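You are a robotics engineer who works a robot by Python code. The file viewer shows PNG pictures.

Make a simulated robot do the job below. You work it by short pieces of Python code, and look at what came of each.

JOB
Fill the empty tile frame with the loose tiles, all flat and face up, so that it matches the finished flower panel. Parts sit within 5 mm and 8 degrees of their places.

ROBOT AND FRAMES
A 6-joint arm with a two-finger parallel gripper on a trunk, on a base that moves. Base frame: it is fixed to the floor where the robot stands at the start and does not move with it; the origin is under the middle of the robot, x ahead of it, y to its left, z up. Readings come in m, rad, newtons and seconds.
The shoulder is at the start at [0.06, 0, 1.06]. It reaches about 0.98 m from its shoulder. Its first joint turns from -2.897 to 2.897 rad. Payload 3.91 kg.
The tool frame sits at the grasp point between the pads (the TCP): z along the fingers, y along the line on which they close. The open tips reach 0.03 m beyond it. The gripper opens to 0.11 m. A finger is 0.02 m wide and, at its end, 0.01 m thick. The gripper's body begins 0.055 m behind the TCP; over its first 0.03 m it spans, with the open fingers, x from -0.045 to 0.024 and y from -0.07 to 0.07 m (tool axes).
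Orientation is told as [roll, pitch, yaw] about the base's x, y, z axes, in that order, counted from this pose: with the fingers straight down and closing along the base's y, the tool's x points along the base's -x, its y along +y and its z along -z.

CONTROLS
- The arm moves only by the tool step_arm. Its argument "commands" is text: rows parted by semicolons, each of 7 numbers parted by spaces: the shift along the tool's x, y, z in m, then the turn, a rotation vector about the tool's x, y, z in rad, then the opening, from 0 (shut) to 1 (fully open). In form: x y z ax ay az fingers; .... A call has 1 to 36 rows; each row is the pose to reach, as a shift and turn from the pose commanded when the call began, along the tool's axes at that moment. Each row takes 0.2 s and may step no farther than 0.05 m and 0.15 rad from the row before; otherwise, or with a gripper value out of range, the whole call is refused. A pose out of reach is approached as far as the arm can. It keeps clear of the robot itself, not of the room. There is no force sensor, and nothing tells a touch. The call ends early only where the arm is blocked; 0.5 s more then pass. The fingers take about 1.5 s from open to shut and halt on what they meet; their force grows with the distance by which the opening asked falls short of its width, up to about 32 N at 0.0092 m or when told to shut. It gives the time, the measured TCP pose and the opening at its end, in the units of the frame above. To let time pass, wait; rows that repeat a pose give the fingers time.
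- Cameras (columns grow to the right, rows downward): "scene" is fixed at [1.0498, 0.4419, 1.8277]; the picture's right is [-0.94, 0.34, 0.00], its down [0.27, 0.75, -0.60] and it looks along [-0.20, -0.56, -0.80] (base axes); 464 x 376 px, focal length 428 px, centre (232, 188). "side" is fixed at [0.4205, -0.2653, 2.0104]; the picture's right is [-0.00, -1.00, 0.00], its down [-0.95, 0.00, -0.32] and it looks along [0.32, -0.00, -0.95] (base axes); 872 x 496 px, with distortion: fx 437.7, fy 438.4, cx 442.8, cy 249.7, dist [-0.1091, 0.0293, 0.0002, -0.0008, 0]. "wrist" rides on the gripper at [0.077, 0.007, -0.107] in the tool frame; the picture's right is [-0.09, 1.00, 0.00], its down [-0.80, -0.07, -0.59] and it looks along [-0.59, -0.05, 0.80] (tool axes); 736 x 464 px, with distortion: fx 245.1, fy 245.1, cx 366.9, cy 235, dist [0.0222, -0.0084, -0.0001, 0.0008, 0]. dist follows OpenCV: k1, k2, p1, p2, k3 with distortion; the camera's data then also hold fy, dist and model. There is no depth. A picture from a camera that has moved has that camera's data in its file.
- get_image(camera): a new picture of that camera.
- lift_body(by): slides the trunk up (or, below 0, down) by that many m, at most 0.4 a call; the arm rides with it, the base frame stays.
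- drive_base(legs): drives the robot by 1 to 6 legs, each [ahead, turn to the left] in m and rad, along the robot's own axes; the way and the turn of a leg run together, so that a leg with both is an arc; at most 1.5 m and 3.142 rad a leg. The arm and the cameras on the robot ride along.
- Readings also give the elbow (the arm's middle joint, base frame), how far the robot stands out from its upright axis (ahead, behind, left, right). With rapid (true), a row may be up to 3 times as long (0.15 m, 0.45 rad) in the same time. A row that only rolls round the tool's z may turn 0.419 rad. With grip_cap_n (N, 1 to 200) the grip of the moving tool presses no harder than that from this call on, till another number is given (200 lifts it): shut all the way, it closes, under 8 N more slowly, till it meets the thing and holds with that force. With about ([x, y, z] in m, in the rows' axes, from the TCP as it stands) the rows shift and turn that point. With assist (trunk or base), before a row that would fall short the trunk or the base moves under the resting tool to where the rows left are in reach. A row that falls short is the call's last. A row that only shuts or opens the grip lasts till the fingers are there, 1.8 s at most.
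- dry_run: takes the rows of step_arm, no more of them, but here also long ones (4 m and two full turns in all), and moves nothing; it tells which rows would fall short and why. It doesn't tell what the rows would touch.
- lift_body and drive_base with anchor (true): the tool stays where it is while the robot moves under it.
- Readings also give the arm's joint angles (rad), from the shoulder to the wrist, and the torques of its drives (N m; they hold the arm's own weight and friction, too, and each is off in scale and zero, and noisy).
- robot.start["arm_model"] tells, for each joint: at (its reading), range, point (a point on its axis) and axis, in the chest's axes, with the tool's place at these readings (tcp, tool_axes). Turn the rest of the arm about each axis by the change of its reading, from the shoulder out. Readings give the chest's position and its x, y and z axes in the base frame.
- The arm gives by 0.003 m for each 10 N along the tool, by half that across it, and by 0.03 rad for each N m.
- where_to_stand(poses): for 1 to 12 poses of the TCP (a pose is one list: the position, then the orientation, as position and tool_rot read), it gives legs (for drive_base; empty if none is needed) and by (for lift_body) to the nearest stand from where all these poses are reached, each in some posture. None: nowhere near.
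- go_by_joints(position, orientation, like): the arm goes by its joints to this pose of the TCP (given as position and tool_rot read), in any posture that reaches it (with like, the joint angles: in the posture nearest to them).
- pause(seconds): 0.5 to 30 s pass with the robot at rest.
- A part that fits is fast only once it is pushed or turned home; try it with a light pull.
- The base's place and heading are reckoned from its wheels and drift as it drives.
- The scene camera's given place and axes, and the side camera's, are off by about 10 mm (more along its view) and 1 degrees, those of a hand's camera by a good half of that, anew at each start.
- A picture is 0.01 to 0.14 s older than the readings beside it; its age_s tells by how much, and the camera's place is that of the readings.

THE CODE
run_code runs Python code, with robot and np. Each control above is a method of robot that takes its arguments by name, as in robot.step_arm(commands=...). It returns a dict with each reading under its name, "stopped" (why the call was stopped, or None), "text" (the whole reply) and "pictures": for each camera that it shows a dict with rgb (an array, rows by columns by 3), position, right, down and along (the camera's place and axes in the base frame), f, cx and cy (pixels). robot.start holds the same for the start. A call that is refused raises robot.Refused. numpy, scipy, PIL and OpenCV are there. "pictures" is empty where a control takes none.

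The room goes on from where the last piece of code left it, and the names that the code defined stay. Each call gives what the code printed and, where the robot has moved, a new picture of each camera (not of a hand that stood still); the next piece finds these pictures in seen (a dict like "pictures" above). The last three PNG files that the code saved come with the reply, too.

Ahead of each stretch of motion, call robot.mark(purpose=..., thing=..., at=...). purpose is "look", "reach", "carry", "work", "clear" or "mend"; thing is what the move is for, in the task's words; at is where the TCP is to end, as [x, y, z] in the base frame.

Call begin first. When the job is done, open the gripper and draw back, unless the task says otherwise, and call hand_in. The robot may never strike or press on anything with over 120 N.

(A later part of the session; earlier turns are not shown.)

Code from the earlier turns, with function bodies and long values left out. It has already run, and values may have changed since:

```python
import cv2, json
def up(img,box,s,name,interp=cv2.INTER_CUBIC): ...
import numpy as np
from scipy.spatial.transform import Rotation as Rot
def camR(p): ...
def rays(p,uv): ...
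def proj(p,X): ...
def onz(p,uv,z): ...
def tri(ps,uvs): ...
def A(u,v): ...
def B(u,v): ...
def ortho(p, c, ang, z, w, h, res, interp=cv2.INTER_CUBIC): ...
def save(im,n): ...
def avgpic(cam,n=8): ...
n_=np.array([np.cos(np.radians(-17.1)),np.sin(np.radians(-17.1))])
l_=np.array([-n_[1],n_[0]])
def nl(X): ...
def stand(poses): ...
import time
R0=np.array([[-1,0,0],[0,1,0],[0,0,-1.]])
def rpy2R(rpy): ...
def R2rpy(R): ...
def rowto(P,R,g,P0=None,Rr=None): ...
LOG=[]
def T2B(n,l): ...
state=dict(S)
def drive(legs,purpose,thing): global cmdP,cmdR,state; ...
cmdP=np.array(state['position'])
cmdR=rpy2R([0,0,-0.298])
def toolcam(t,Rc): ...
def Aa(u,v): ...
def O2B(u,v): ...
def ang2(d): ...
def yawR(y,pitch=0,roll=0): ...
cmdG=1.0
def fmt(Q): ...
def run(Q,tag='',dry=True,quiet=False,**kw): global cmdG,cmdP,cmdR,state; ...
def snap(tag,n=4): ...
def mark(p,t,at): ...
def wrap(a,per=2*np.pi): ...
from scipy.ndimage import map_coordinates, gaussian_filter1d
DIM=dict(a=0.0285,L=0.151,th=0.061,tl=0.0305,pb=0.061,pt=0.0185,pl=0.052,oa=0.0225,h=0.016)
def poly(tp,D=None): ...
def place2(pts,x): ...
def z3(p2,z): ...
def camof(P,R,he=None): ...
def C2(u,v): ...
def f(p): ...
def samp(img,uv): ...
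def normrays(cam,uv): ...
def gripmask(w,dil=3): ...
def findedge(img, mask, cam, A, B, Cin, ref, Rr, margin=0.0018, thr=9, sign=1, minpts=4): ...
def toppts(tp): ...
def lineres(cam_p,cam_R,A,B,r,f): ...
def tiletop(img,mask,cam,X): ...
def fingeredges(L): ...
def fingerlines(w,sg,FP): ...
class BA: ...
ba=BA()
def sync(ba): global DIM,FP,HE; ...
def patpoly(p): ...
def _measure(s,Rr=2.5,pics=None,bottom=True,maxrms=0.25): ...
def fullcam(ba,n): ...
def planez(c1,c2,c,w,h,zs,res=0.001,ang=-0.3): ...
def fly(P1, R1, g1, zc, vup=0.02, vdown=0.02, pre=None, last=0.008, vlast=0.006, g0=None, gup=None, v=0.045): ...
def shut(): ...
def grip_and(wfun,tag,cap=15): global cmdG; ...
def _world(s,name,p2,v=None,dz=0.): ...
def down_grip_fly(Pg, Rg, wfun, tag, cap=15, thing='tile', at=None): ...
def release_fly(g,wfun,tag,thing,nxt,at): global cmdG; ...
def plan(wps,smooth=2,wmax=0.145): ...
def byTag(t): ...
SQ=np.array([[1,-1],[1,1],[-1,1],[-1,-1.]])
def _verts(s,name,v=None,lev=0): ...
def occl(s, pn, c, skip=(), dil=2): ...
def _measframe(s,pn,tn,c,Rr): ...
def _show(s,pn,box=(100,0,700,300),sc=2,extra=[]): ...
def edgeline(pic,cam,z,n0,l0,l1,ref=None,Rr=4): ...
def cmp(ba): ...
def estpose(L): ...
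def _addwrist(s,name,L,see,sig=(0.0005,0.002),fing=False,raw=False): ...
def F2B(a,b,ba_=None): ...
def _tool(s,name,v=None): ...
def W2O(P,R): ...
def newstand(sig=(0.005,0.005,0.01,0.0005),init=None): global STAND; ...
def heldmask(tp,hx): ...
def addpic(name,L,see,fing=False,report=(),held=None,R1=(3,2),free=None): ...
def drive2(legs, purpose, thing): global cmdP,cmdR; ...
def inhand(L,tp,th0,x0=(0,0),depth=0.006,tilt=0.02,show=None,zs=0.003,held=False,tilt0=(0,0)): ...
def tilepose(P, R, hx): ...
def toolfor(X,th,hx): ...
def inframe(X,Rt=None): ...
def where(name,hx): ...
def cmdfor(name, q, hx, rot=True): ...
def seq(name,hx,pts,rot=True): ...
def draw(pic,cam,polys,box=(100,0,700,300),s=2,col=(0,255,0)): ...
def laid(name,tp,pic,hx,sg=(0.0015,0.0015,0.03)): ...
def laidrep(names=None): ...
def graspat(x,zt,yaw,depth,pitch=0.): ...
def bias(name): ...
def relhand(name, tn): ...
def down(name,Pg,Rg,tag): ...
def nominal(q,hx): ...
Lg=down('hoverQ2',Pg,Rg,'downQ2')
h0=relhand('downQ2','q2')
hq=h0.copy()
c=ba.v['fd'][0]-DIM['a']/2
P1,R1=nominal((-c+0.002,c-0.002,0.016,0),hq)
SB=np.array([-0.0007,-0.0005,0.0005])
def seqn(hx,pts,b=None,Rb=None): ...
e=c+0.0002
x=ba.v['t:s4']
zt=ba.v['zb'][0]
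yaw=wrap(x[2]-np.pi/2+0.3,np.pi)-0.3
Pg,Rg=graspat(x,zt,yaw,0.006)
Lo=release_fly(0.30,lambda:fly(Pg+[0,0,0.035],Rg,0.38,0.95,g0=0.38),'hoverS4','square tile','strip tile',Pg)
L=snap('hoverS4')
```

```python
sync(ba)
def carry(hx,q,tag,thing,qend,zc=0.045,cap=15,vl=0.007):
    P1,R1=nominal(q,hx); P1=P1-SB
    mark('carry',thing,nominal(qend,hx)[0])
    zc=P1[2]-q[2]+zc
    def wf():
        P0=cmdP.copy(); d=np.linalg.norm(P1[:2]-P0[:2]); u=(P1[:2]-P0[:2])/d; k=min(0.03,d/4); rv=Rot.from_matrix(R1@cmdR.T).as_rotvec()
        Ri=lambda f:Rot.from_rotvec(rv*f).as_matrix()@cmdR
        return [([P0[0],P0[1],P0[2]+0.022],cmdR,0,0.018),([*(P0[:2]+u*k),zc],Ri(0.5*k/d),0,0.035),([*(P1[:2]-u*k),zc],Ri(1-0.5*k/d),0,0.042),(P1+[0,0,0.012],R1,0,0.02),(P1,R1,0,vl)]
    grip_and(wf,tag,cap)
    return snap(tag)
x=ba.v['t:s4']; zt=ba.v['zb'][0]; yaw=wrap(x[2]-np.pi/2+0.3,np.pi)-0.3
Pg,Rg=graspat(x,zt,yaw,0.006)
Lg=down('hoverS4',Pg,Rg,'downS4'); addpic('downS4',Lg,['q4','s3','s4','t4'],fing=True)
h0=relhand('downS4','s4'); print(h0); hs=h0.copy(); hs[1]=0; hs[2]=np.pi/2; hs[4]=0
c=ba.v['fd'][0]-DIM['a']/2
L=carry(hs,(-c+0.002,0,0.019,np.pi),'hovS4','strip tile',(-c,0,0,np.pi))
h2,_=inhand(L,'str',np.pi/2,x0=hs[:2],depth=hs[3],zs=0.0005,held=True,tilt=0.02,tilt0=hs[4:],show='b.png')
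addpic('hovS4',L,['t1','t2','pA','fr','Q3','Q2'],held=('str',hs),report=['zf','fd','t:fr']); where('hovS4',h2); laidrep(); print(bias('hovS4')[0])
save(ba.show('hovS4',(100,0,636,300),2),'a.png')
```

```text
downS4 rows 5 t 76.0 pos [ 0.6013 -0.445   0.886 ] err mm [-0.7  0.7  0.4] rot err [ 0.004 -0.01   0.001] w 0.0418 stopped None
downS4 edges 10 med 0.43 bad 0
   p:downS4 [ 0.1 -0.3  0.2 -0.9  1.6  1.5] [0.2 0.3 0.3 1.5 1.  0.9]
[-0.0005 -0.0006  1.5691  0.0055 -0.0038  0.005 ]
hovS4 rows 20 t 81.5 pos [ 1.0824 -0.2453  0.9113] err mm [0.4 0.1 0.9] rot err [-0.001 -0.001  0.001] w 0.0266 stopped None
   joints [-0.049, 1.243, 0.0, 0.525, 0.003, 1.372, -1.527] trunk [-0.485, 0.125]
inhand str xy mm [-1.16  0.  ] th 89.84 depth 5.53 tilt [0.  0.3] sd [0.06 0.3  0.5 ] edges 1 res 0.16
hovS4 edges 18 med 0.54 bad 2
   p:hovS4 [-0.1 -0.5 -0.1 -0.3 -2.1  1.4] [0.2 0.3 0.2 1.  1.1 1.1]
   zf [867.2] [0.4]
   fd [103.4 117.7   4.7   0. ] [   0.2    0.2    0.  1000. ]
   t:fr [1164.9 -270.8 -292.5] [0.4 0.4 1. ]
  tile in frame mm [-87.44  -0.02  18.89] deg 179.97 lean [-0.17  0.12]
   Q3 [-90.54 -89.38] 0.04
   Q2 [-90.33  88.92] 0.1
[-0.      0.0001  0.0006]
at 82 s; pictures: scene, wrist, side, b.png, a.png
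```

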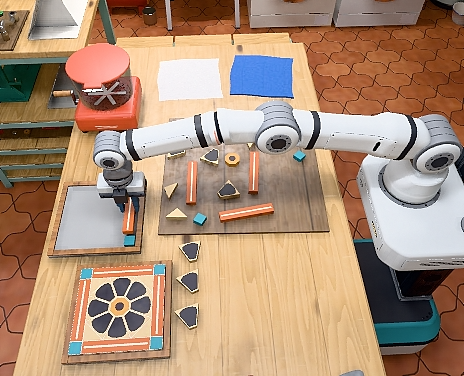

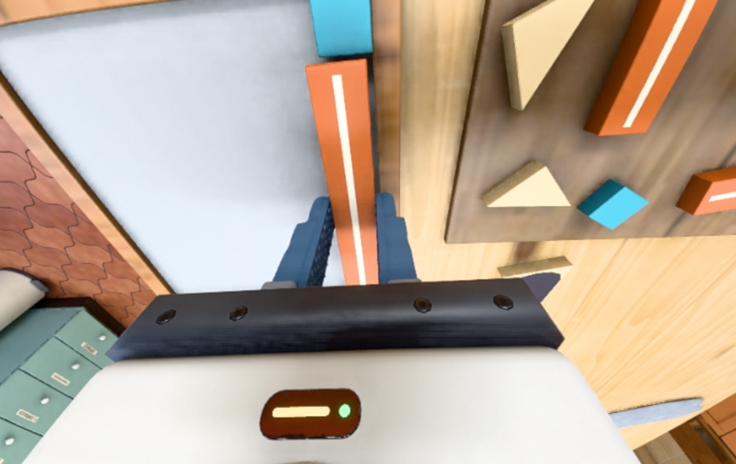

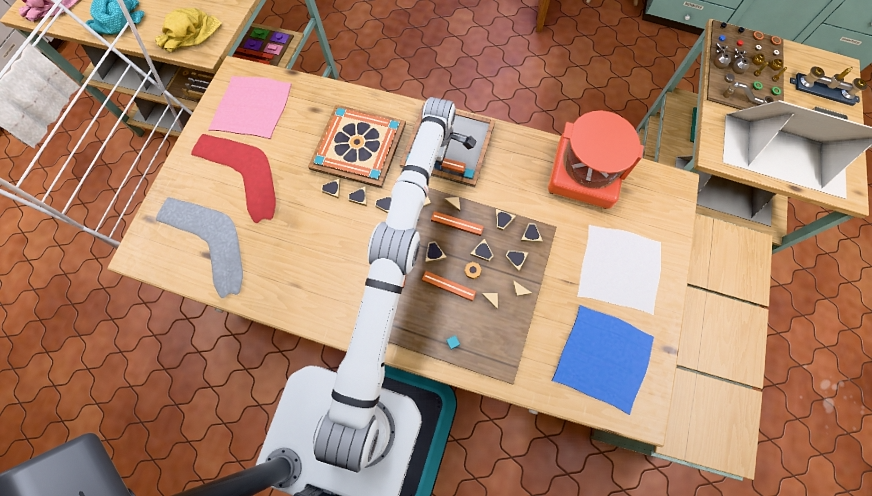

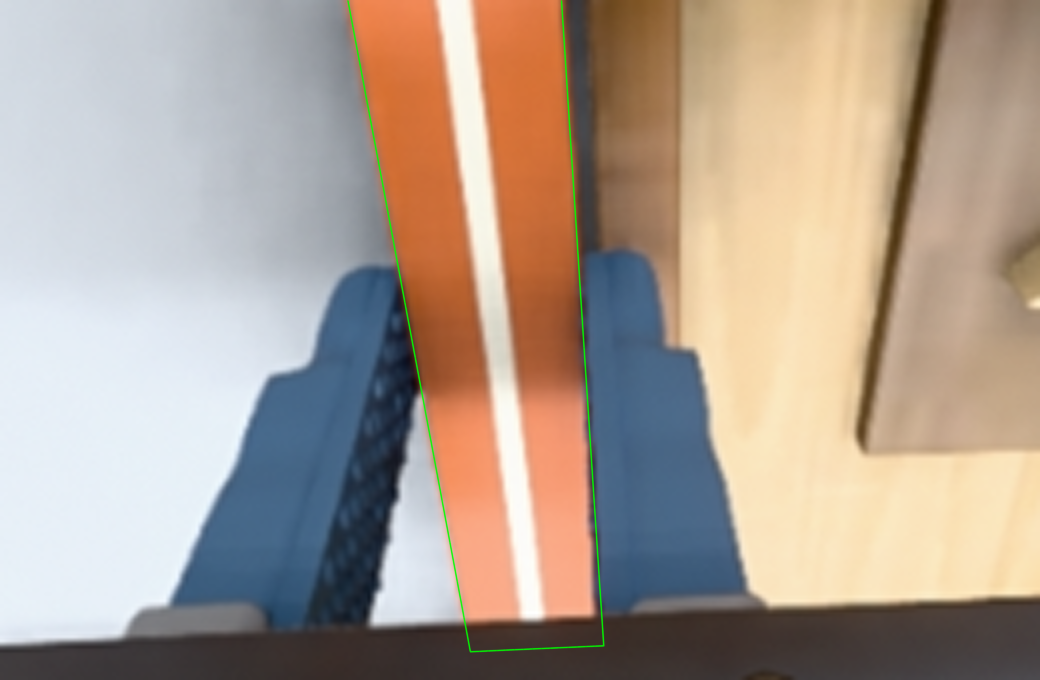

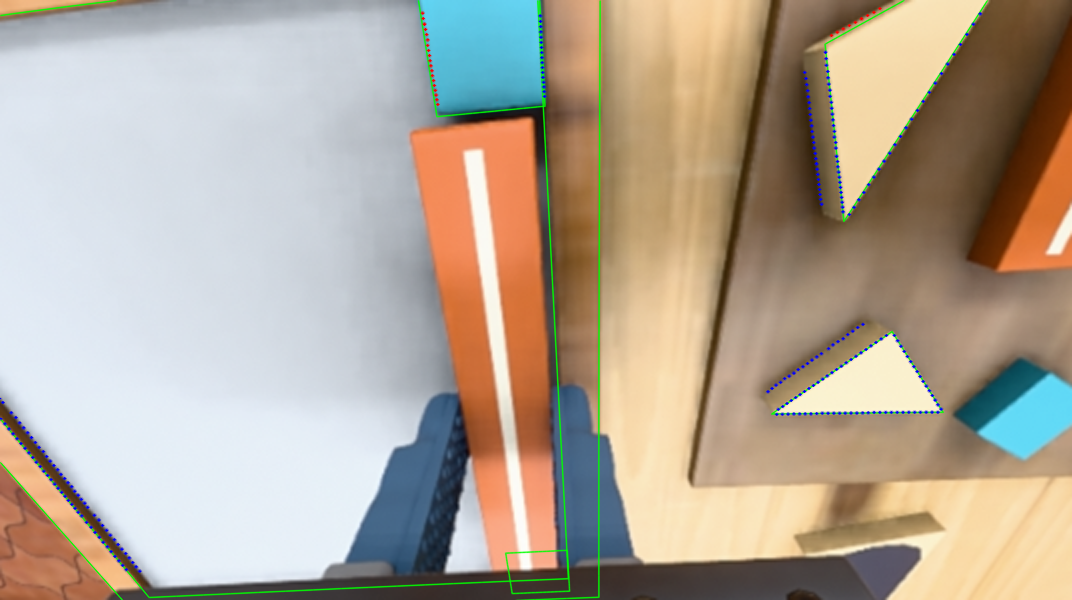

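```python
YC=np.array([[0.299,0.587,0.114],[-0.169*0.6,-0.331*0.6,0.5*0.6],[0.5*0.6,-0.419*0.6,-0.081*0.6]])*1.6
def findedge(img,mask,cam,A,B,Cin,ref,Rr,margin=0.0018,thr=9,sign=1,minpts=4,wid=2.0):
    Ln=np.linalg.norm(B-A); dA=A-cam['position'];dB=B-cam['position']
    if max(dA@cam['along']/np.linalg.norm(dA),dB@cam['along']/np.linalg.norm(dB))<0.5 or min(dA@cam['along'],dB@cam['along'])<0.02: return None
    ends=proj(cam,[A,B]); Lp=np.linalg.norm(ends[0]-ends[1])
    if Lp<5 or Lp>1500: return None
    n=int(np.clip(Lp/1.5,4,60)); mg=max(margin/Ln,1.5/Lp); s=np.linspace(mg,1-mg,n)
    X=A+np.outer(s,B-A); uv=proj(cam,X); t=proj(cam,X+(B-A)*1e-3)-uv; t/=np.linalg.norm(t,axis=1,keepdims=True)
    nr=np.c_[-t[:,1],t[:,0]]; m=(A+B)/2; ci=proj(cam,[m+(Cin-m)*0.05])[0]-proj(cam,[m])[0]
    if nr[n//2]@ci>0: nr=-nr
    H,W=img.shape[:2]; ok=(uv[:,0]>Rr+3)&(uv[:,0]<W-Rr-4)&(uv[:,1]>Rr+3)&(uv[:,1]<H-Rr-4)
    dX=X-cam['position']; ok&=(dX@cam['along'])/np.linalg.norm(dX,axis=1)>0.47
    if mask is not None: ok&=mask[np.clip(uv[:,1].round().astype(int),0,H-1),np.clip(uv[:,0].round().astype(int),0,W-1)]==0
    if ok.sum()<minpts: return None
    uv=uv[ok];nr=nr[ok];t=t[ok];s=s[ok]
    o=np.arange(-Rr-4,Rr+4.01,0.25)
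    C=np.mean([samp(img,uv[:,None]+nr[:,None]*o[None,:,None]+t[:,None]*k) for k in(-0.6,0,0.6)],0)@YC.T
    dC=gaussian_filter1d(C,2.4,axis=1,order=1)*4
    if ref is None: g=np.linalg.norm(dC,axis=2)
    else:
        if isinstance(ref,str): rf=C[:,np.abs(o+Rr+1.5)<0.8].mean(1)[:,None]
        else: rf=YC@ref
        g=gaussian_filter1d(np.linalg.norm(C-rf,axis=2),2.4,axis=1,order=1)*4*sign
    g[:,np.abs(o)>Rr]=-1
    sc=(s-s.mean())/max(np.ptp(s)/2,1e-6); best=(-1,0,0); gg=np.sqrt(np.maximum(g,0))
    for sl in np.arange(-min(Rr,2.5),min(Rr,2.5)+.01,0.25):
        idx=np.clip(np.arange(len(o))[None]+np.round(sc*sl*4).astype(int)[:,None],0,len(o)-1)
        tot=np.take_along_axis(gg,idx,1).sum(0)*np.exp(-0.5*(o/(1.5*Rr))**2)*np.exp(-0.5*(sl/(2*Rr))**2); j=tot.argmax()
        if tot[j]>best[0]: best=(tot[j],o[j],sl)
    pred=best[1]+best[2]*sc; i=np.arange(len(s)); jp=np.clip(np.round((pred-o[0])*4).astype(int),6,len(o)-7)
    dv=C[i,jp+5]-C[i,jp-5]; dv/=np.linalg.norm(dv,axis=1,keepdims=True)+1e-9
    g=np.einsum('nok,nk->no',dC,dv)
    g2=np.where(np.abs(o[None]-pred[:,None])<=0.9,g,-1); j=np.clip(g2.argmax(1),1,len(o)-2)
    a,b,c=g[i,j-1],g[i,j],g[i,j+1]; ok=(b>thr)&(b>=a)&(b>=c)&(a>0)&(c>0)
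    if ok.sum()<max(minpts,0.35*len(ok)): return None
    off=o[j]+0.25*0.5*(a-c)/np.minimum(a-2*b+c,-1e-9)
    pts=(uv+nr*off[:,None])[ok]; q=normrays(cam,pts)[:,:2]*cam['f']; keep=np.ones(len(q),bool)
    for it in range(3):
        mu=q[keep].mean(0); dr=np.linalg.svd(q[keep]-mu)[2][0]; e=(q-mu)@np.array([-dr[1],dr[0]])
        keep=np.abs(e)<max(0.3,2.5*np.std(e[keep]))
    tt=(q[keep]-mu)@dr; sd=np.std(tt)
    if keep.sum()<minpts: return None
    two=np.c_[(mu+np.outer([-sd,sd],dr))/cam['f'],[1,1]]
    return dict(r=two,n=int(keep.sum()),rms=float(np.std(e[keep])),pts=pts[keep],g=float(np.median(b[ok])))
LINE=np.array([0.0021,0.069])
def _verts(s,name,v=None,lev=0):
    v=v or s.v;tp=s.inst[name]['type']
    if tp=='frame':
        hi,ho,hr,pr=v['fd']; pr=s.dim(v)['h']-hr
        return s.world(name,SQ*(ho if lev in(4,6) else hi),v,-pr-(hr if lev in(5,6) else 0))
    if lev==2: return s.world(name,patpoly(v['pat']) if tp=='pet' else SQ*v.get('line',LINE),v,0.0)
    D=s.dim(v); return s.world(name,poly(tp,D),v,-lev*D['h'])
BA.verts=_verts
def inside(pts,V):
    # which 2d points lie in the convex, counter-clockwise polygon V
    E=np.roll(V,-1,0)-V; return np.all((pts[:,None,1]-V[None,:,1])*E[None,:,0]-(pts[:,None,0]-V[None,:,0])*E[None,:,1]>0,1)
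def _measure(s,Rr=2.5,pics=None,bottom=True,maxrms=0.28):
    pics=pics or list(s.pics); s.obs=[o for o in s.obs if o[0] not in pics]; s.fobs=[o for o in s.fobs if o[0] not in pics]
    for pn in pics:
        p=s.pics[pn];c=s.cam(pn);R1=Rr if p['wrist'] else min(Rr,1.5); img=p['img'];mask=p['mask']
        if p['fing']: s.fobs+=[(pn,sg,k,e) for sg,k,e in fingeredges(p['L'])]
        for tn in p['see']:
            tp=s.inst[tn]['type']
            if tp=='frame': s.measframe(pn,tn,c,R1); continue
            V=s.verts(tn); d=V-c['position']
            if np.max((d@c['along'])/np.linalg.norm(d,axis=1))<0.5: continue
            mmpx=np.linalg.norm(V.mean(0)-c['position'])/c['f']; infr=s.inst[tn]['zk']=='zf'
            def segs(A,B):
                k=3 if (np.linalg.norm(B-A)>0.1 and p['wrist']) else 1
                return [(A+(B-A)*j/k,A+(B-A)*(j+1)/k) for j in range(k)]
            if tp=='pet' or (tp=='str' and p['wrist'] and mmpx<0.0011 and Rr<=2.5):
                W=s.verts(tn,lev=2); rf=tiletop(img,mask,c,W*0.6+W.mean(0)*0.4) if tp=='pet' else np.array([255,255,255.])
                if rf is not None:
                    for i in range(len(W)):
                        for A,B in segs(W[i],W[(i+1)%len(W)]):
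                            e=findedge(img,mask,c,A,B,W.mean(0),rf,R1,margin=0.001 if tp=='pet' else 0.0005,thr=15,minpts=3)
                            if e and e['rms']<maxrms: s.obs.append((pn,tn,i,2,e))
                if tp=='pet' and (mmpx>0.0009 or Rr>3 or infr): continue
            ref=tiletop(img,mask,c,s.world(tn,toppts(tp)))
            if ref is None: continue
            for i in range(len(V)):
              for A,B in segs(V[i],V[(i+1)%len(V)]):
                Re=min(R1,1.25) if tp=='pet' else (min(R1,2) if infr else R1)
                e=findedge(img,mask,c,A,B,V.mean(0),'local' if (tp!='pet' and p['wrist'] and mmpx<0.0011 and Re<=2.5) else ref,Re)
                if e and e['rms']<maxrms: s.obs.append((pn,tn,i,0,e))
                out=np.cross(B-A,[0,0,1]);out/=np.linalg.norm(out); h=s.dim()['h']
                if bottom and p['wrist'] and not infr and out@(c['position']-A)>0:
                    m=(A+B)/2; uu=proj(c,[m,m-[0,0,h]]); tt=np.diff(proj(c,[A,B]),axis=0)[0];tt/=np.linalg.norm(tt); d=uu[1]-uu[0]
                    if abs(d[0]*tt[1]-d[1]*tt[0])>7:
                        rf=tiletop(img,mask,c,np.array([m-[0,0,0.7*h]]))
                        if rf is None: continue
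                        e=findedge(img,mask,c,A-[0,0,h],B-[0,0,h],m,rf,min(Rr,2.5),thr=6)
                        if e and e['rms']<maxrms: s.obs.append((pn,tn,i,1,e))
BA.measure=_measure
def _measframe(s,pn,tn,c,Rr):
    p=s.pics[pn];img=p['img'];mask=occl(s,pn,c,dil=1);I=s.verts(tn,lev=3);O=s.verts(tn,lev=4);Bd=s.verts(tn,lev=5);cen=I.mean(0)
    for i in range(4):
        j=(i+1)%4; out=((I[i]+I[j])/2-cen);out/=np.linalg.norm(out); facing=out@(c['position']-I[i])<0
        for a,b in(((0,1),) if not p['wrist'] else [(k/6,(k+1)/6) for k in range(6)]):
            def seg(V): return V[i]+(V[j]-V[i])*a,V[i]+(V[j]-V[i])*b
            A,B=seg(I);mid=(A+B)/2
            if (mid-c['position'])@c['along']<0.05: continue
            mmpx=np.linalg.norm(mid-c['position'])/c['f']
            if p['wrist'] and mmpx>0.0015: continue
            rim=tiletop(img,mask,c,np.linspace(A,B,9)[1:-1]+out*0.005)
            if rim is None: continue
            A2,B2=seg(Bd); uu=proj(c,[mid,(A2+B2)/2,mid+(B-A)*0.01]);tt=uu[2]-uu[0];tt/=np.linalg.norm(tt);d=uu[1]-uu[0];wp=abs(d[0]*tt[1]-d[1]*tt[0])
            loc='local' if (p['wrist'] and mmpx<0.0011 and Rr<=2.5) else rim
            if (not facing) or wp>2.5 or wp<0.6:
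                e=findedge(img,mask,c,A,B,mid+out*0.005,loc,Rr if (not facing or wp<0.6) else min(Rr,max(1,wp*0.6)),margin=0.001)
                if e and e['rms']<0.3: s.obs.append((pn,tn,i,3,e))
            if facing and wp>2.5:
                bed=tiletop(img,mask,c,np.linspace(A2,B2,9)[1:-1]-out*0.004)
                if bed is not None:
                    e=findedge(img,mask,c,A2,B2,mid-out*0.02-[0,0,0.006],bed,min(Rr,max(1,wp*0.6)),margin=0.001)
                    if e and e['rms']<0.3: s.obs.append((pn,tn,i,5,e))
            A,B=seg(O); dd=out@(c['position']-A)
            if dd>0.045 or dd<0.003 or not p['wrist']:
                e=findedge(img,mask,c,A,B,(A+B)/2-out*0.005,loc,Rr,thr=10,margin=0.001)
                if e and e['rms']<0.3: s.obs.append((pn,tn,i,4,e))
BA.measframe=_measframe
ba.add('line',LINE,None,[0.0005,0.002])
ba.pics['hovS4']['held']=heldmask('str',h2); ba.pics['hovS4']['mask']=gripmask(L['w'],2)|cv2.dilate(ba.pics['hovS4']['held'],np.ones((3,3),np.uint8))
t_=time.time()
for Rr in(2.5,1.5): ba.measure(Rr); ba.solve()
print(time.time()-t_)
for k in ['he','dim','fp','pat','line','fd','zb','z2','zf','t:fr']: print(k,np.round(ba.v[k]*1000,2),np.round(ba.sd[k]*1000,2))
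sync(ba); PAT=ba.v['pat'].copy(); LINE=ba.v['line'].copy(); laidrep()
h2,_=inhand(L,'str',np.pi/2,x0=hs[:2],depth=hs[3],zs=0.0005,held=True,tilt=0.02,tilt0=hs[4:]); where('hovS4',h2)
save(ba.show('hovS4',(100,0,636,300),2),'a.png')
```

```text
edges 1150 median|r| 0.41 >3: 53
edges 1159 median|r| 0.4 >3: 52
33.30083131790161
he [ 0.28  8.34  1.31  8.06  5.51 -8.24] [0.2  0.09 0.35 0.44 0.5  0.6 ]
dim [ 26.38 148.43  59.1   29.53  60.35  17.89  51.38  21.28  13.31] [0.02 0.1  0.15 0.07 0.18 0.2  0.09 0.03 0.04]
fp [9.61 9.76 0.65] [0.11 0.25 0.08]
pat [ 24.09  22.5   11.94  17.37  20.35   9.51  21.37 -23.03   7.86] [0.06 0.07 0.14 0.08 0.07 0.14 0.05 0.06 0.05]
line [ 2.11 70.08] [0.01 0.06]
fd [103.73 117.9    4.83   0.  ] [   0.12    0.13    0.03 1000.  ]
zb [861.41] [0.37]
z2 [852.54] [0.54]
zf [867.38] [0.38]
t:fr [1164.77 -270.94 -292.25] [0.34 0.33 0.95]
   Q3 [-90.61 -89.87] 0.13
   Q2 [-90.47  88.88] -0.1
inhand str xy mm [-1.62  0.01] th 89.74 depth 6.53 tilt [-0.1  1.3] sd [0.06 0.06 0.38] edges 13 res 0.38
  tile in frame mm [-87.23  -0.33  20.09] deg 179.86 lean [0.21 1.14]
at 82 s; pictures: a.png
```

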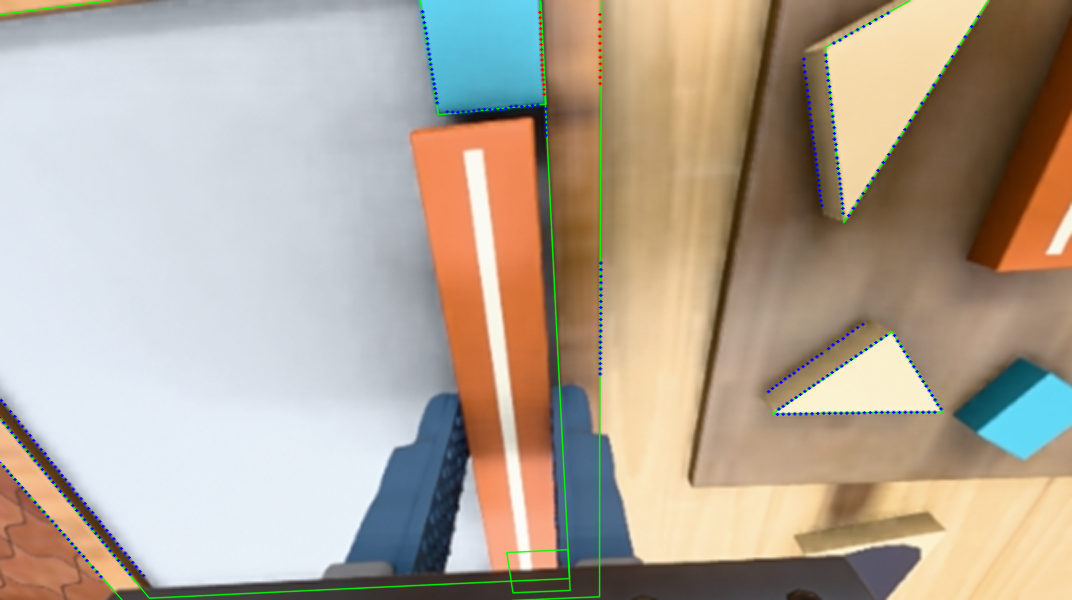

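```python
hs=h2.copy(); hs[4]=0; hs[5]=0.008; hs[3]=0.0062
c=ba.v['fd'][0]-DIM['a']/2
q=where('hovS4',hs)
run(plan(seq('hovS4',hs,[((-c+0.0022,-0.0005,0.0145,np.pi),0.005),((-c+0.002,-0.0005,0.002,np.pi),0.004),((-c+0.0003,-0.0005,0.0005,np.pi),0.002)],rot=False)),'seatS4')
L=snap('seatS4'); h2,_=inhand(L,'str',np.pi/2,x0=hs[:2],depth=hs[3],zs=0.0005,held=True,tilt=0.02,tilt0=hs[4:])
addpic('seatS4',L,['t1','t2','q1','s1','fr','Q3'],held=('str',h2),report=['zf','fd','t:fr']); where('seatS4',h2); laidrep(); print(bias('seatS4')[0])
save(ba.show('seatS4',(200,0,536,300),3),'a.png')
```

```text
tile in frame mm [-87.23  -0.33  19.75] deg 179.86 lean [0.01 0.28]
seatS4 rows 8 t 83.7 pos [ 1.0787 -0.2453  0.8933] err mm [-0.4 -0.5  2.1] rot err [-0.001 -0.001  0.001] w 0.0266 stopped None
   joints [-0.047, 1.239, 0.0, 0.583, 0.003, 1.318, -1.529] trunk [-0.485, 0.125]
inhand str xy mm [-1.48  0.04] th 89.83 depth 6.54 tilt [0.  0.6] sd [0.06 0.06 0.38] edges 13 res 0.42
seatS4 edges 41 med 0.82 bad 7
   p:seatS4 [ 0.3 -0.1 -0.3  0.6 -1.9  1.6] [0.2 0.3 0.2 0.8 0.7 0.7]
   zf [867.3] [0.4]
   fd [103.7 117.9   4.8   0. ] [   0.1    0.1    0.  1000. ]
   t:fr [1164.8 -270.9 -292.2] [0.3 0.3 0.9]
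  tile in frame mm [-90.38  -1.01   1.67] deg 179.93 lean [-0.05  0.34]
   Q3 [-90.61 -89.88] 0.08
   Q2 [-90.47  88.89] -0.1
[-0.0001 -0.0006  0.0016]
at 84 s; pictures: scene, wrist, side, a.png
```

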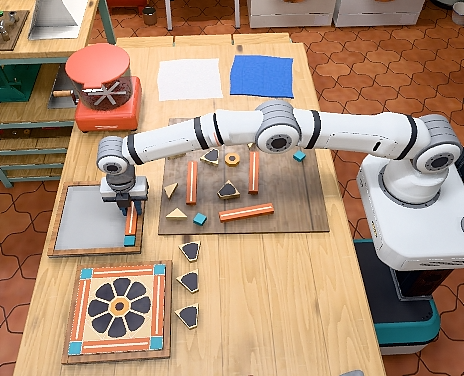

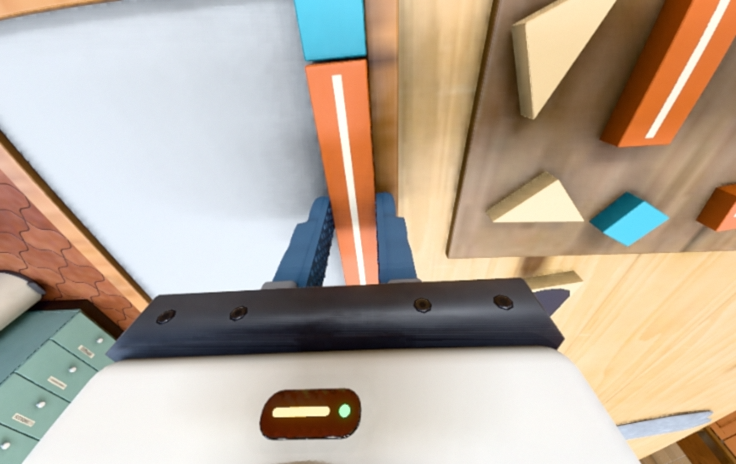

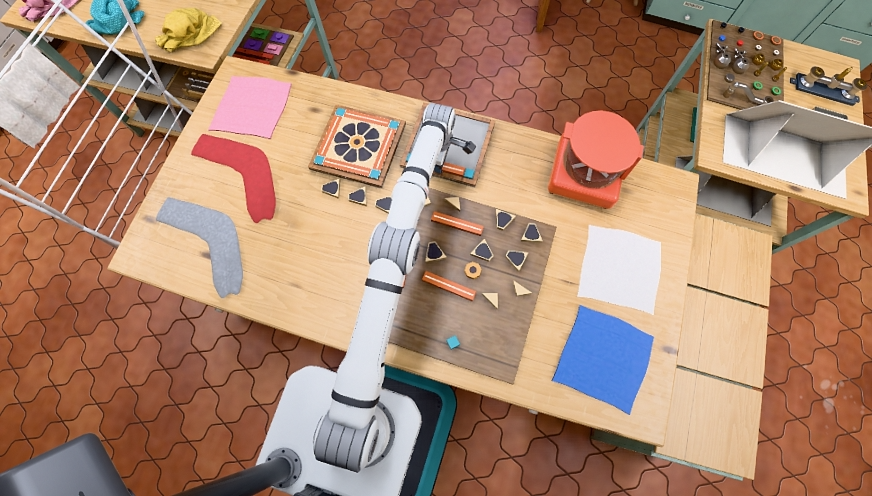

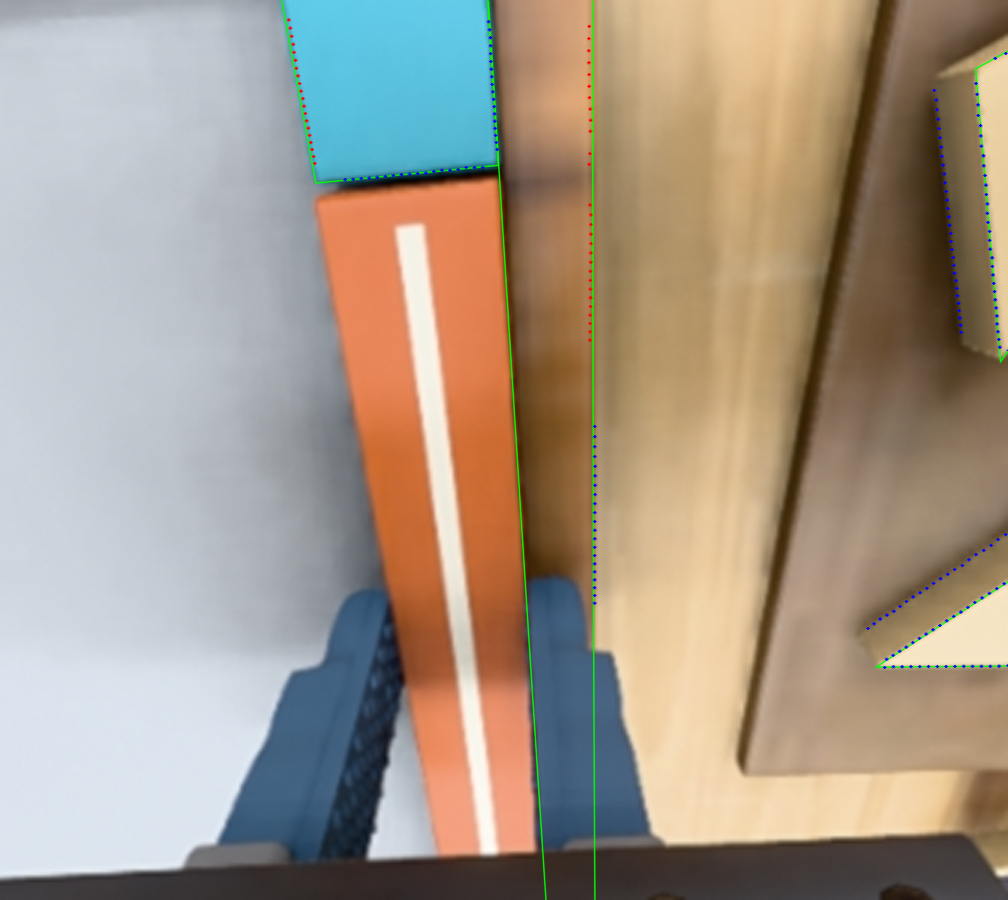

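```python
laid('S4','str','seatS4',h2)
x=ba.v['t:q4']; zt=ba.v['zb'][0]; yaw=wrap(x[2]-0.5,np.pi/2)+0.5; print(yaw)
Pg,Rg=graspat(x,zt,yaw,0.0068)
Lo=release_fly(0.30,lambda:fly(Pg+[0,0,0.03],Rg,0.38,0.945,g0=0.38),'hoverQ4','strip tile','square tile',Pg)
addpic('openS4',Lo,['t1','t2','q1','s1','fr','Q3','S4'],report=['zf','fd','t:fr']); laidrep()
L=snap('hoverQ4'); addpic('hoverQ4',L,['q4','s3','s2','t4'],fing=True,report=['t:q4']); print(bias('hoverQ4')[0])
save(ba.show('hoverQ4'),'a.png')
cs=ba.cam('side'); cn=ba.cam('scene'); c0=camof(LOG[0]['P'],LOG[0]['R']); c1=ba.cam('stand1')
print('cabinet front right top',nl(tri([cs,c1],[(755,479),(59,148)])[0]))
print('cabinet back', nl(tri([cs,cn],[(773,223),(116,38)])[0]))
print('gadget near-left',nl(tri([cs,cn],[(697,166),(79,54)])[0]))
print('table far right',nl(onz(cs,[(699,175),(227,57),(108,268),(663,445)],0.839)))
for h in (0.8,0.9,1.0): print(h,nl(onz(cs,[(697,166),(869,218),(709,19),(860,60)],h)).ravel())
```

```text
0.457388413521294
open rows 1 t 84.5 pos [ 1.0795 -0.2448  0.8935] err mm [ 0.4 -0.   2.3] rot err [-0.001 -0.001  0.001] w 0.0334 stopped None
hoverQ4 rows 18 t 88.6 pos [ 0.5633 -0.2796  0.9136] err mm [-1.3  3.  -1.4] rot err [ 0.002 -0.001  0.001] w 0.0414 stopped None
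   joints [0.494, 0.227, 0.0, 2.494, 0.007, 0.421, -1.257] trunk [-0.485, 0.125]
openS4 edges 55 med 0.69 bad 7
   p:openS4 [-0.3 -0.6  0.1 -0.5 -1.1  0.5] [0.2 0.2 0.1 0.8 0.6 0.7]
   zf [867.3] [0.3]
   fd [103.7 117.9   4.8   0. ] [   0.1    0.1    0.  1000. ]
   t:fr [1164.7 -270.8 -292.1] [0.3 0.3 0.9]
   Q3 [-90.66 -89.85] 0.15
   Q2 [-90.48  88.89] -0.1
   S4 [-89.85  -1.04] 179.91
hoverQ4 edges 8 med 0.27 bad 0
   p:hoverQ4 [ 0.4 -0.   0.4  0.  -0.1  0.5] [0.2 0.3 0.3 1.7 1.7 1.3]
   t:q4 [ 563.8 -282.1  457.1] [0.2 0.2 1.9]
[-0.0008  0.0024 -0.0011]
cabinet front right top [[ 0.5092 -1.1197  0.6042]]
cabinet back [[ 1.3441 -1.0699  0.6437]]
gadget near-left [[ 1.3917 -0.705   0.8033]]
table far right [[ 1.3298 -0.6951  0.839 ]
 [ 1.3174  0.9272  0.839 ]
 [ 0.5159  0.9318  0.839 ]
 [ 0.5233 -0.6993  0.839 ]]
0.8 [ 1.3887 -0.7044  0.8     1.3873 -1.3022  0.8     2.0576 -0.6997  0.8     2.0653 -1.2961  0.8   ]
0.9 [ 1.3152 -0.6564  0.9     1.3139 -1.205   0.9     1.9291 -0.6521  0.9     1.9362 -1.1994  0.9   ]
1.0 [ 1.2417 -0.6084  1.      1.2406 -1.1079  1.      1.8006 -0.6045  1.      1.807  -1.1028  1.    ]
at 89 s; pictures: scene, wrist, side, a.png
```

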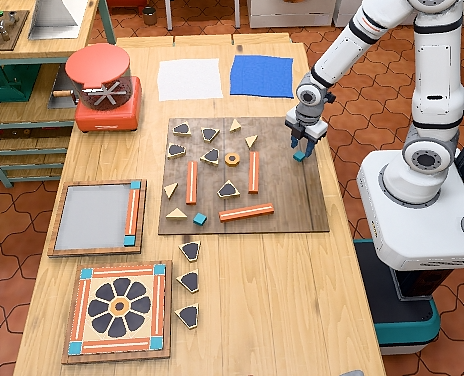

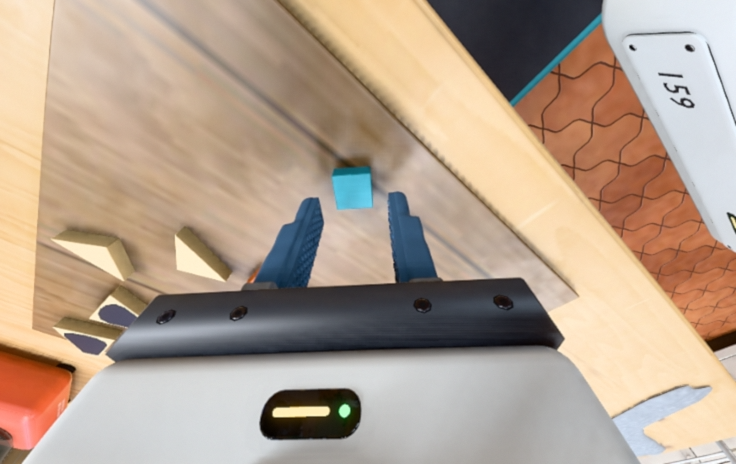

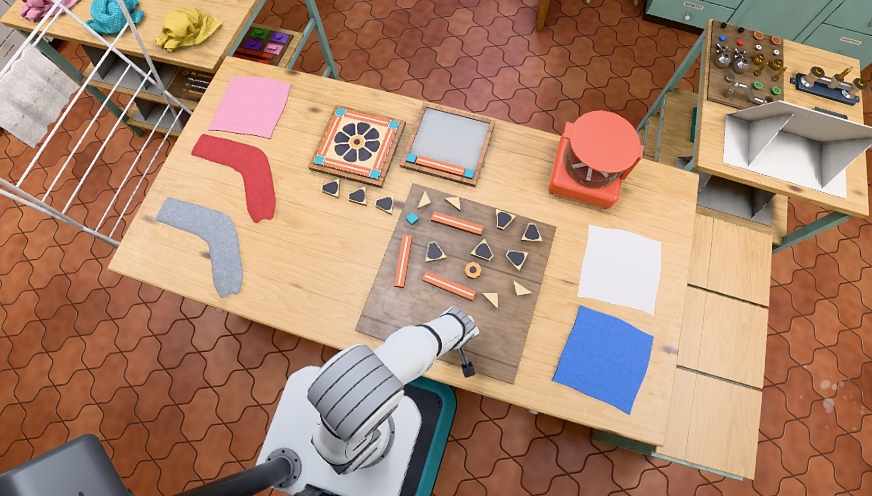

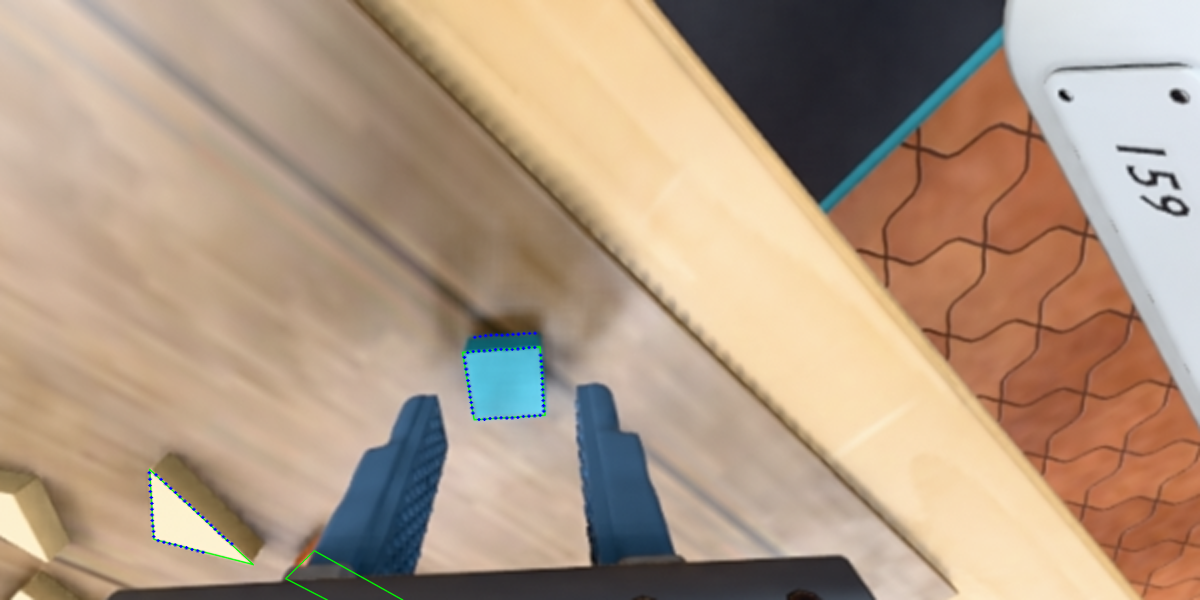

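```python
x=ba.v['t:q4']; zt=ba.v['zb'][0]; yaw=wrap(x[2]-0.5,np.pi/2)+0.5
Pg,Rg=graspat(x,zt,yaw,0.0068)
Lg=down('hoverQ4',Pg,Rg,'downQ4'); addpic('downQ4',Lg,['q4','t4'],fing=True)
h0=relhand('downQ4','q4'); h0[2]=wrap(h0[2],np.pi/2); print(h0); hq4=h0.copy(); hq4[1]=0; hq4[2]=0; hq4[4]=0
hd=-0.297; o=np.array([0.2860,-0.0415])
Pt=np.r_[o+0.36*np.array([np.cos(hd),np.sin(hd)]),1.20]; Rt=yawR(hd,-0.6)
mark('carry','square tile (round the table to the frame)',Pt)
r=grip_and(lambda:[(cmdP+[0,0,0.03],cmdR,0,0.02),(Pt,Rt,0,0.04)],'tuck',cap=18)
print(r['stands out'],r['elbow'])
L=snap('tuck'); up(L['pic']['rgb'],(0,0,736,400),2,'a.png')
```

```text
downQ4 rows 5 t 89.8 pos [ 0.5645 -0.2828  0.8865] err mm [-0.4  1.   0.8] rot err [ 0.003 -0.001  0.002] w 0.0414 stopped None
downQ4 edges 6 med 0.34 bad 0
   p:downQ4 [ 0.1  0.1  0.3 -1.1 -0.7  0.7] [0.2 0.2 0.3 1.7 1.8 1.4]
[-0.0004 -0.0002 -0.0032  0.0059 -0.0003  0.0028]
DRY: would fall short: row 12, 13 (row 12: the arm would meet the robot's body; short by 0.026 m and 0.07 rad; the last pose is in reach with the trunk moved by 0.05 m; with assist the robot looks for a place from which the rows are in reach)
Traceback (most recent call last):
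  File "code39", line 9, in <module>
    r=grip_and(lambda:[(cmdP+[0,0,0.03],cmdR,0,0.02),(Pt,Rt,0,0.04)],'tuck',cap=18)
  File "code18", line 19, in grip_and
    return run(np.vstack([shut(),Q]),tag,grip_cap_n=cap)
  File "code12", line 39, in run
    if 'every row is in reach' not in d['text']: print('DRY:',d['text']); raise RuntimeError('not in reach')
                                                                          ^^^^^^^^^^^^^^^^^^^^^^^^^^^^^^^^^^
RuntimeError: not in reach
at 90 s; pictures: scene, wrist, side
```

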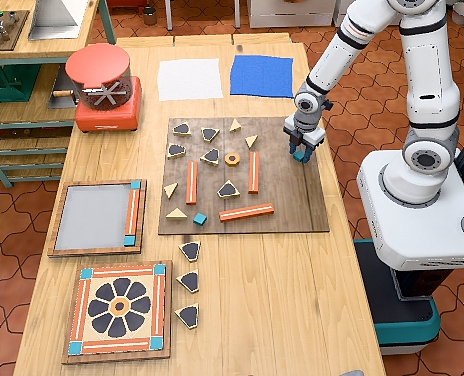

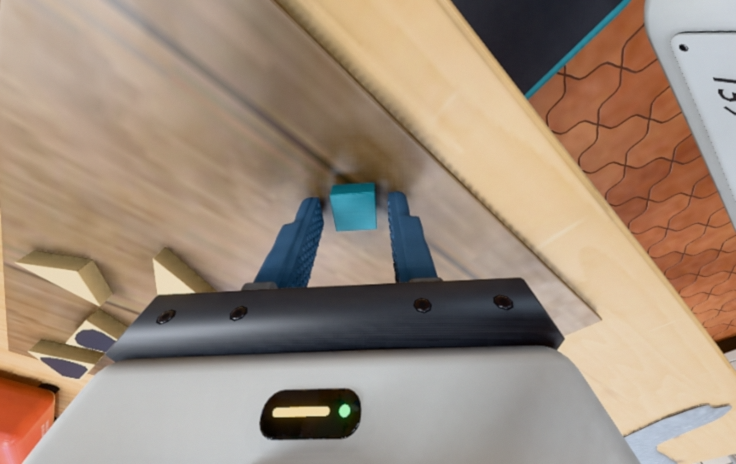

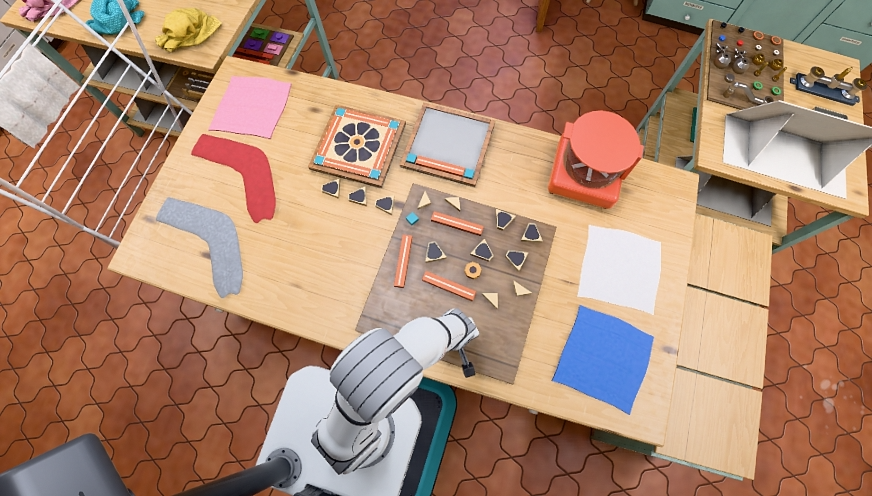

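```python
for d,z in((0.41,1.18),(0.43,1.17),(0.45,1.16)):
    Pt=np.r_[o+d*np.array([np.cos(hd),np.sin(hd)]),z]
    t=robot.dry_run(commands=fmt(plan([(cmdP+[0,0,0.03],cmdR,cmdG,0.02),(Pt,Rt,cmdG,0.04)])))['text']; print(d,z,t)
    if 'every row' in t: break
mark('carry','square tile (round the table to the frame)',Pt)
r=grip_and(lambda:[(cmdP+[0,0,0.03],cmdR,0,0.02),(Pt,Rt,0,0.04)],'tuck',cap=18)
print(r['stands out'],r['elbow'])
L=snap('tuck'); up(L['pic']['rgb'],(0,0,736,400),2,'a.png')
```

```text
0.41 1.18 every row is in reach
tuck rows 13 t 93.7 pos [ 0.6752 -0.1617  1.1803] err mm [-2.8 -0.2  0.3] rot err [ 0.005 -0.004 -0.004] w 0.0257 stopped None
   joints [0.012, -0.419, 0.0, 2.337, 0.019, 0.62, -0.021] trunk [-0.485, 0.125]
[0.434, 0.26, 0.263, 0.263] [0.221, -0.0209, 1.4419]
at 94 s; pictures: scene, wrist, side, a.png
```

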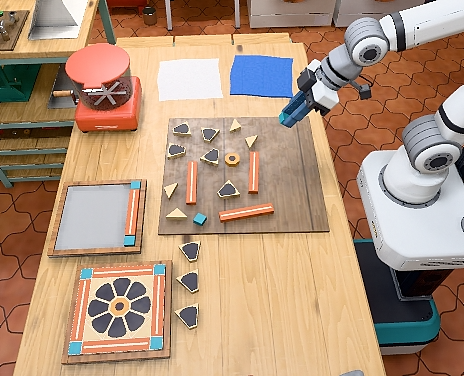

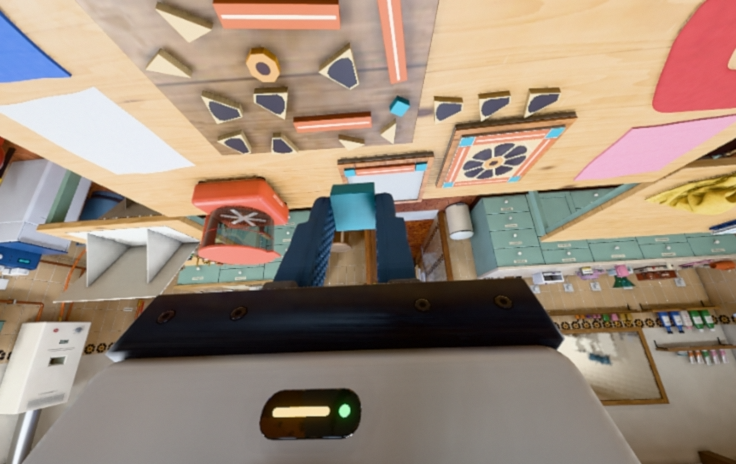

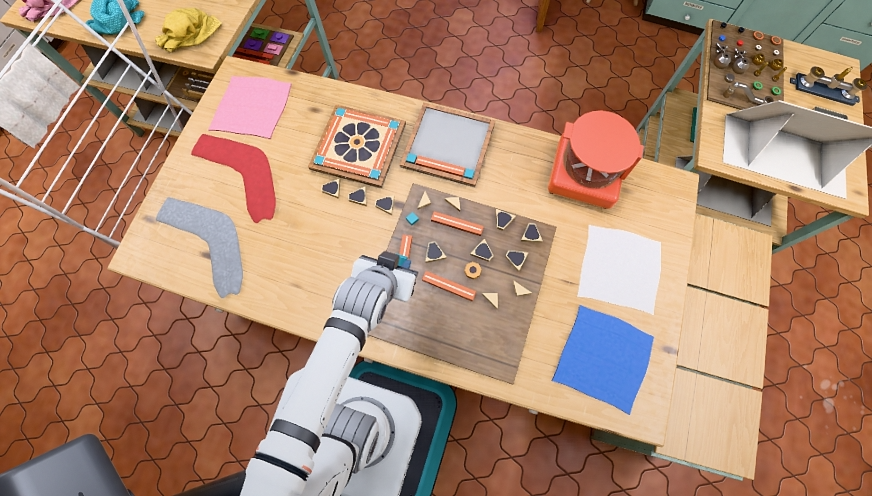

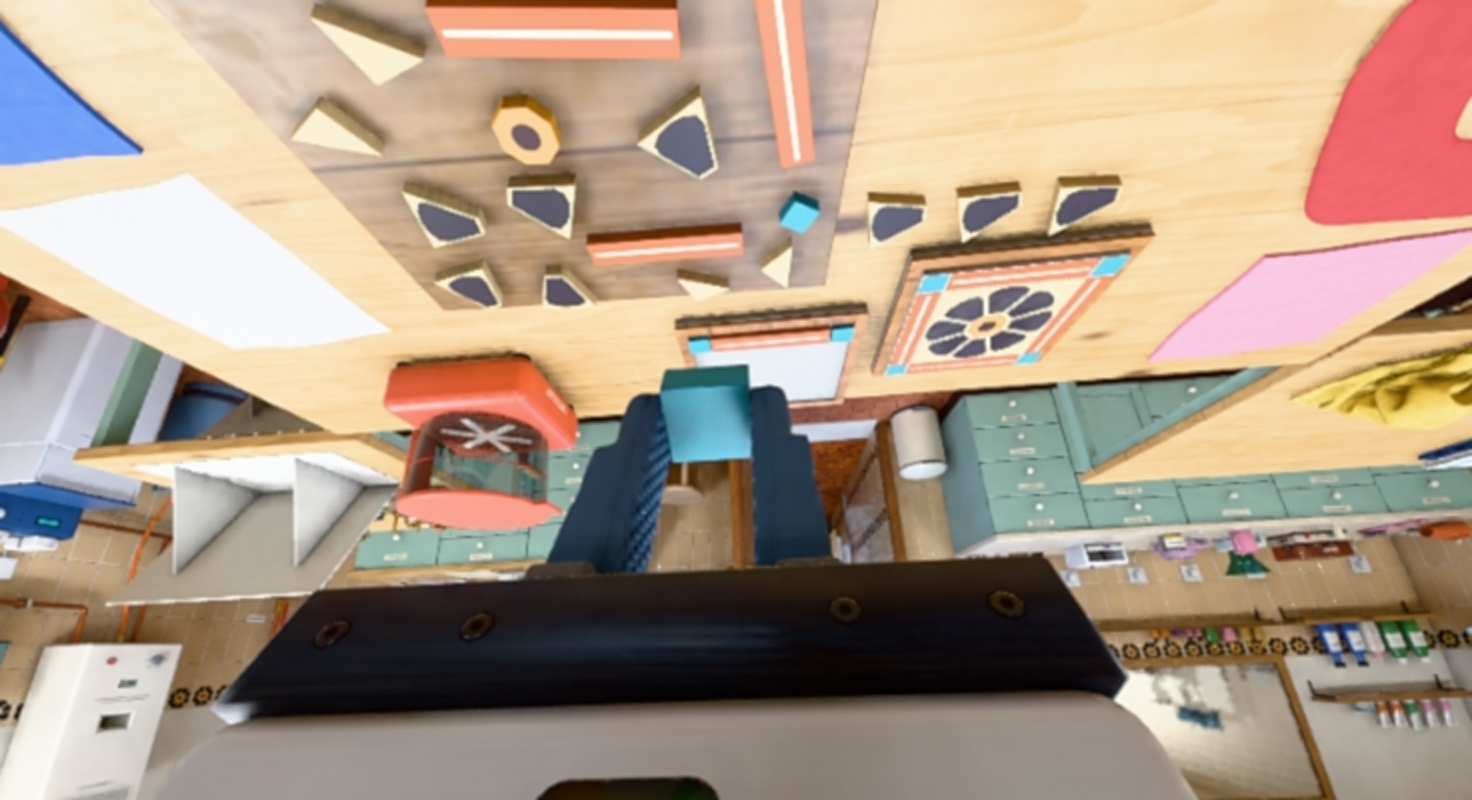

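```python
ct=camof(*estpose(L)); tuckL=L
for nm,a,b in (('back top right',(107/2,604/2),(871,126)),('back top left',(318/2,590/2),(781,101)),('table near right',(76/2,451/2),(869,218))):
    X,e=tri([ct,cs],[a,b]); print(nm,nl(X),np.round(e,3))
def rob():
    x,y,h=state['robot x, y, heading']; q=nl([[x,y,0]])[0]; return np.array([q[0],q[1],wrap(h+np.radians(17.1))])
def floorview(L,c,w,h,res=0.004,z=0.0):
    cam=dict(camof(*estpose(L)),rgb=L['pic']['rgb'].copy()); cam['rgb'][gripmask(L['w'],0)>0]//=4
    im=ortho(cam,T2B(*c),np.radians(-17.1),z,w,h,res,cv2.INTER_LINEAR); ny,nx=im.shape[:2]
    u,v=np.meshgrid(np.arange(nx),np.arange(ny)); N=c[0]-(v-(ny-1)/2)*res; Lq=c[1]-(u-(nx-1)/2)*res
    d=np.stack([N*n_[0]+Lq*l_[0],N*n_[1]+Lq*l_[1],np.full(N.shape,z)],-1)-cam['position']; im[(d@cam['along'])/np.linalg.norm(d,axis=2)<0.45]=0
    px=lambda n,l:(int(round((nx-1)/2-(l-c[1])/res)),int(round((ny-1)/2-(n-c[0])/res)))
    for g in np.arange(-4,5,0.5):
        cv2.line(im,px(g,-9),px(g,9),(255,255,0),1);cv2.line(im,px(-9,g),px(9,g),(255,255,0),1)
        cv2.putText(im,'n%.1f'%g,(2,px(g,0)[1]-3),0,0.5,(255,255,255),1);cv2.putText(im,'l%.1f'%g,(px(0,g)[0]+2,12),0,0.5,(255,255,255),1)
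    q=rob(); cv2.polylines(im,[np.array([px(*p) for p in place2(SQ*0.265,q)])],True,(0,255,0),2)
    return im
r=drive2([[-0.2,-0.55],[0.08,-1.021],[1.1,0]],'carry','square tile (round the table to the frame)'); print(rob())
L=snap('drv1',2); save(floorview(L,(0.9,-1.9),2.6,3.6),'b.png'); save(cv2.resize(L['pic']['rgb'][::-1,::-1],None,fx=1.6,fy=1.6,interpolation=cv2.INTER_CUBIC),'a.png')
```

```text
back top right [[ 1.3727 -1.0078  1.1296]] [0.043 0.043]
back top left [[ 1.4531 -0.776   1.0952]] [0.002 0.002]
table near right [[ 1.3871 -1.2961  0.8052]] [0.004 0.004]
clock: 104.7
position: [-0.2299, -1.5077, 1.1808]
tool_rot: [0.0, -0.604, -1.826]
width: 0.0257
joint angles: [0.01, -0.419, 0.0, 2.339, 0.01, 0.618, -0.017]
joint torques: [1.15, -0.6, 0.57, -8.19, -0.12, -0.98, 0.04]
elbow: [-0.1081, -1.0442, 1.4389]
trunk travel left (down, up): [-0.485, 0.125]
robot x, y, heading: [-0.1219, -1.1117, -1.822]
stands out: [0.434, 0.26, 0.263, 0.263]
chest position: [-0.1236, -1.1119, 1.0599]
chest axes: [[-0.2519, -0.9678, 0.0004], [0.9678, -0.2519, 0.0], [0.0001, 0.0004, 1.0]]
cmd [-0.2247 -1.5114  1.18  ] [ 0.    -0.6   -1.822]
[ 0.2104 -1.0984 -1.5235]
at 105 s; pictures: scene, wrist, side, b.png, a.png
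```

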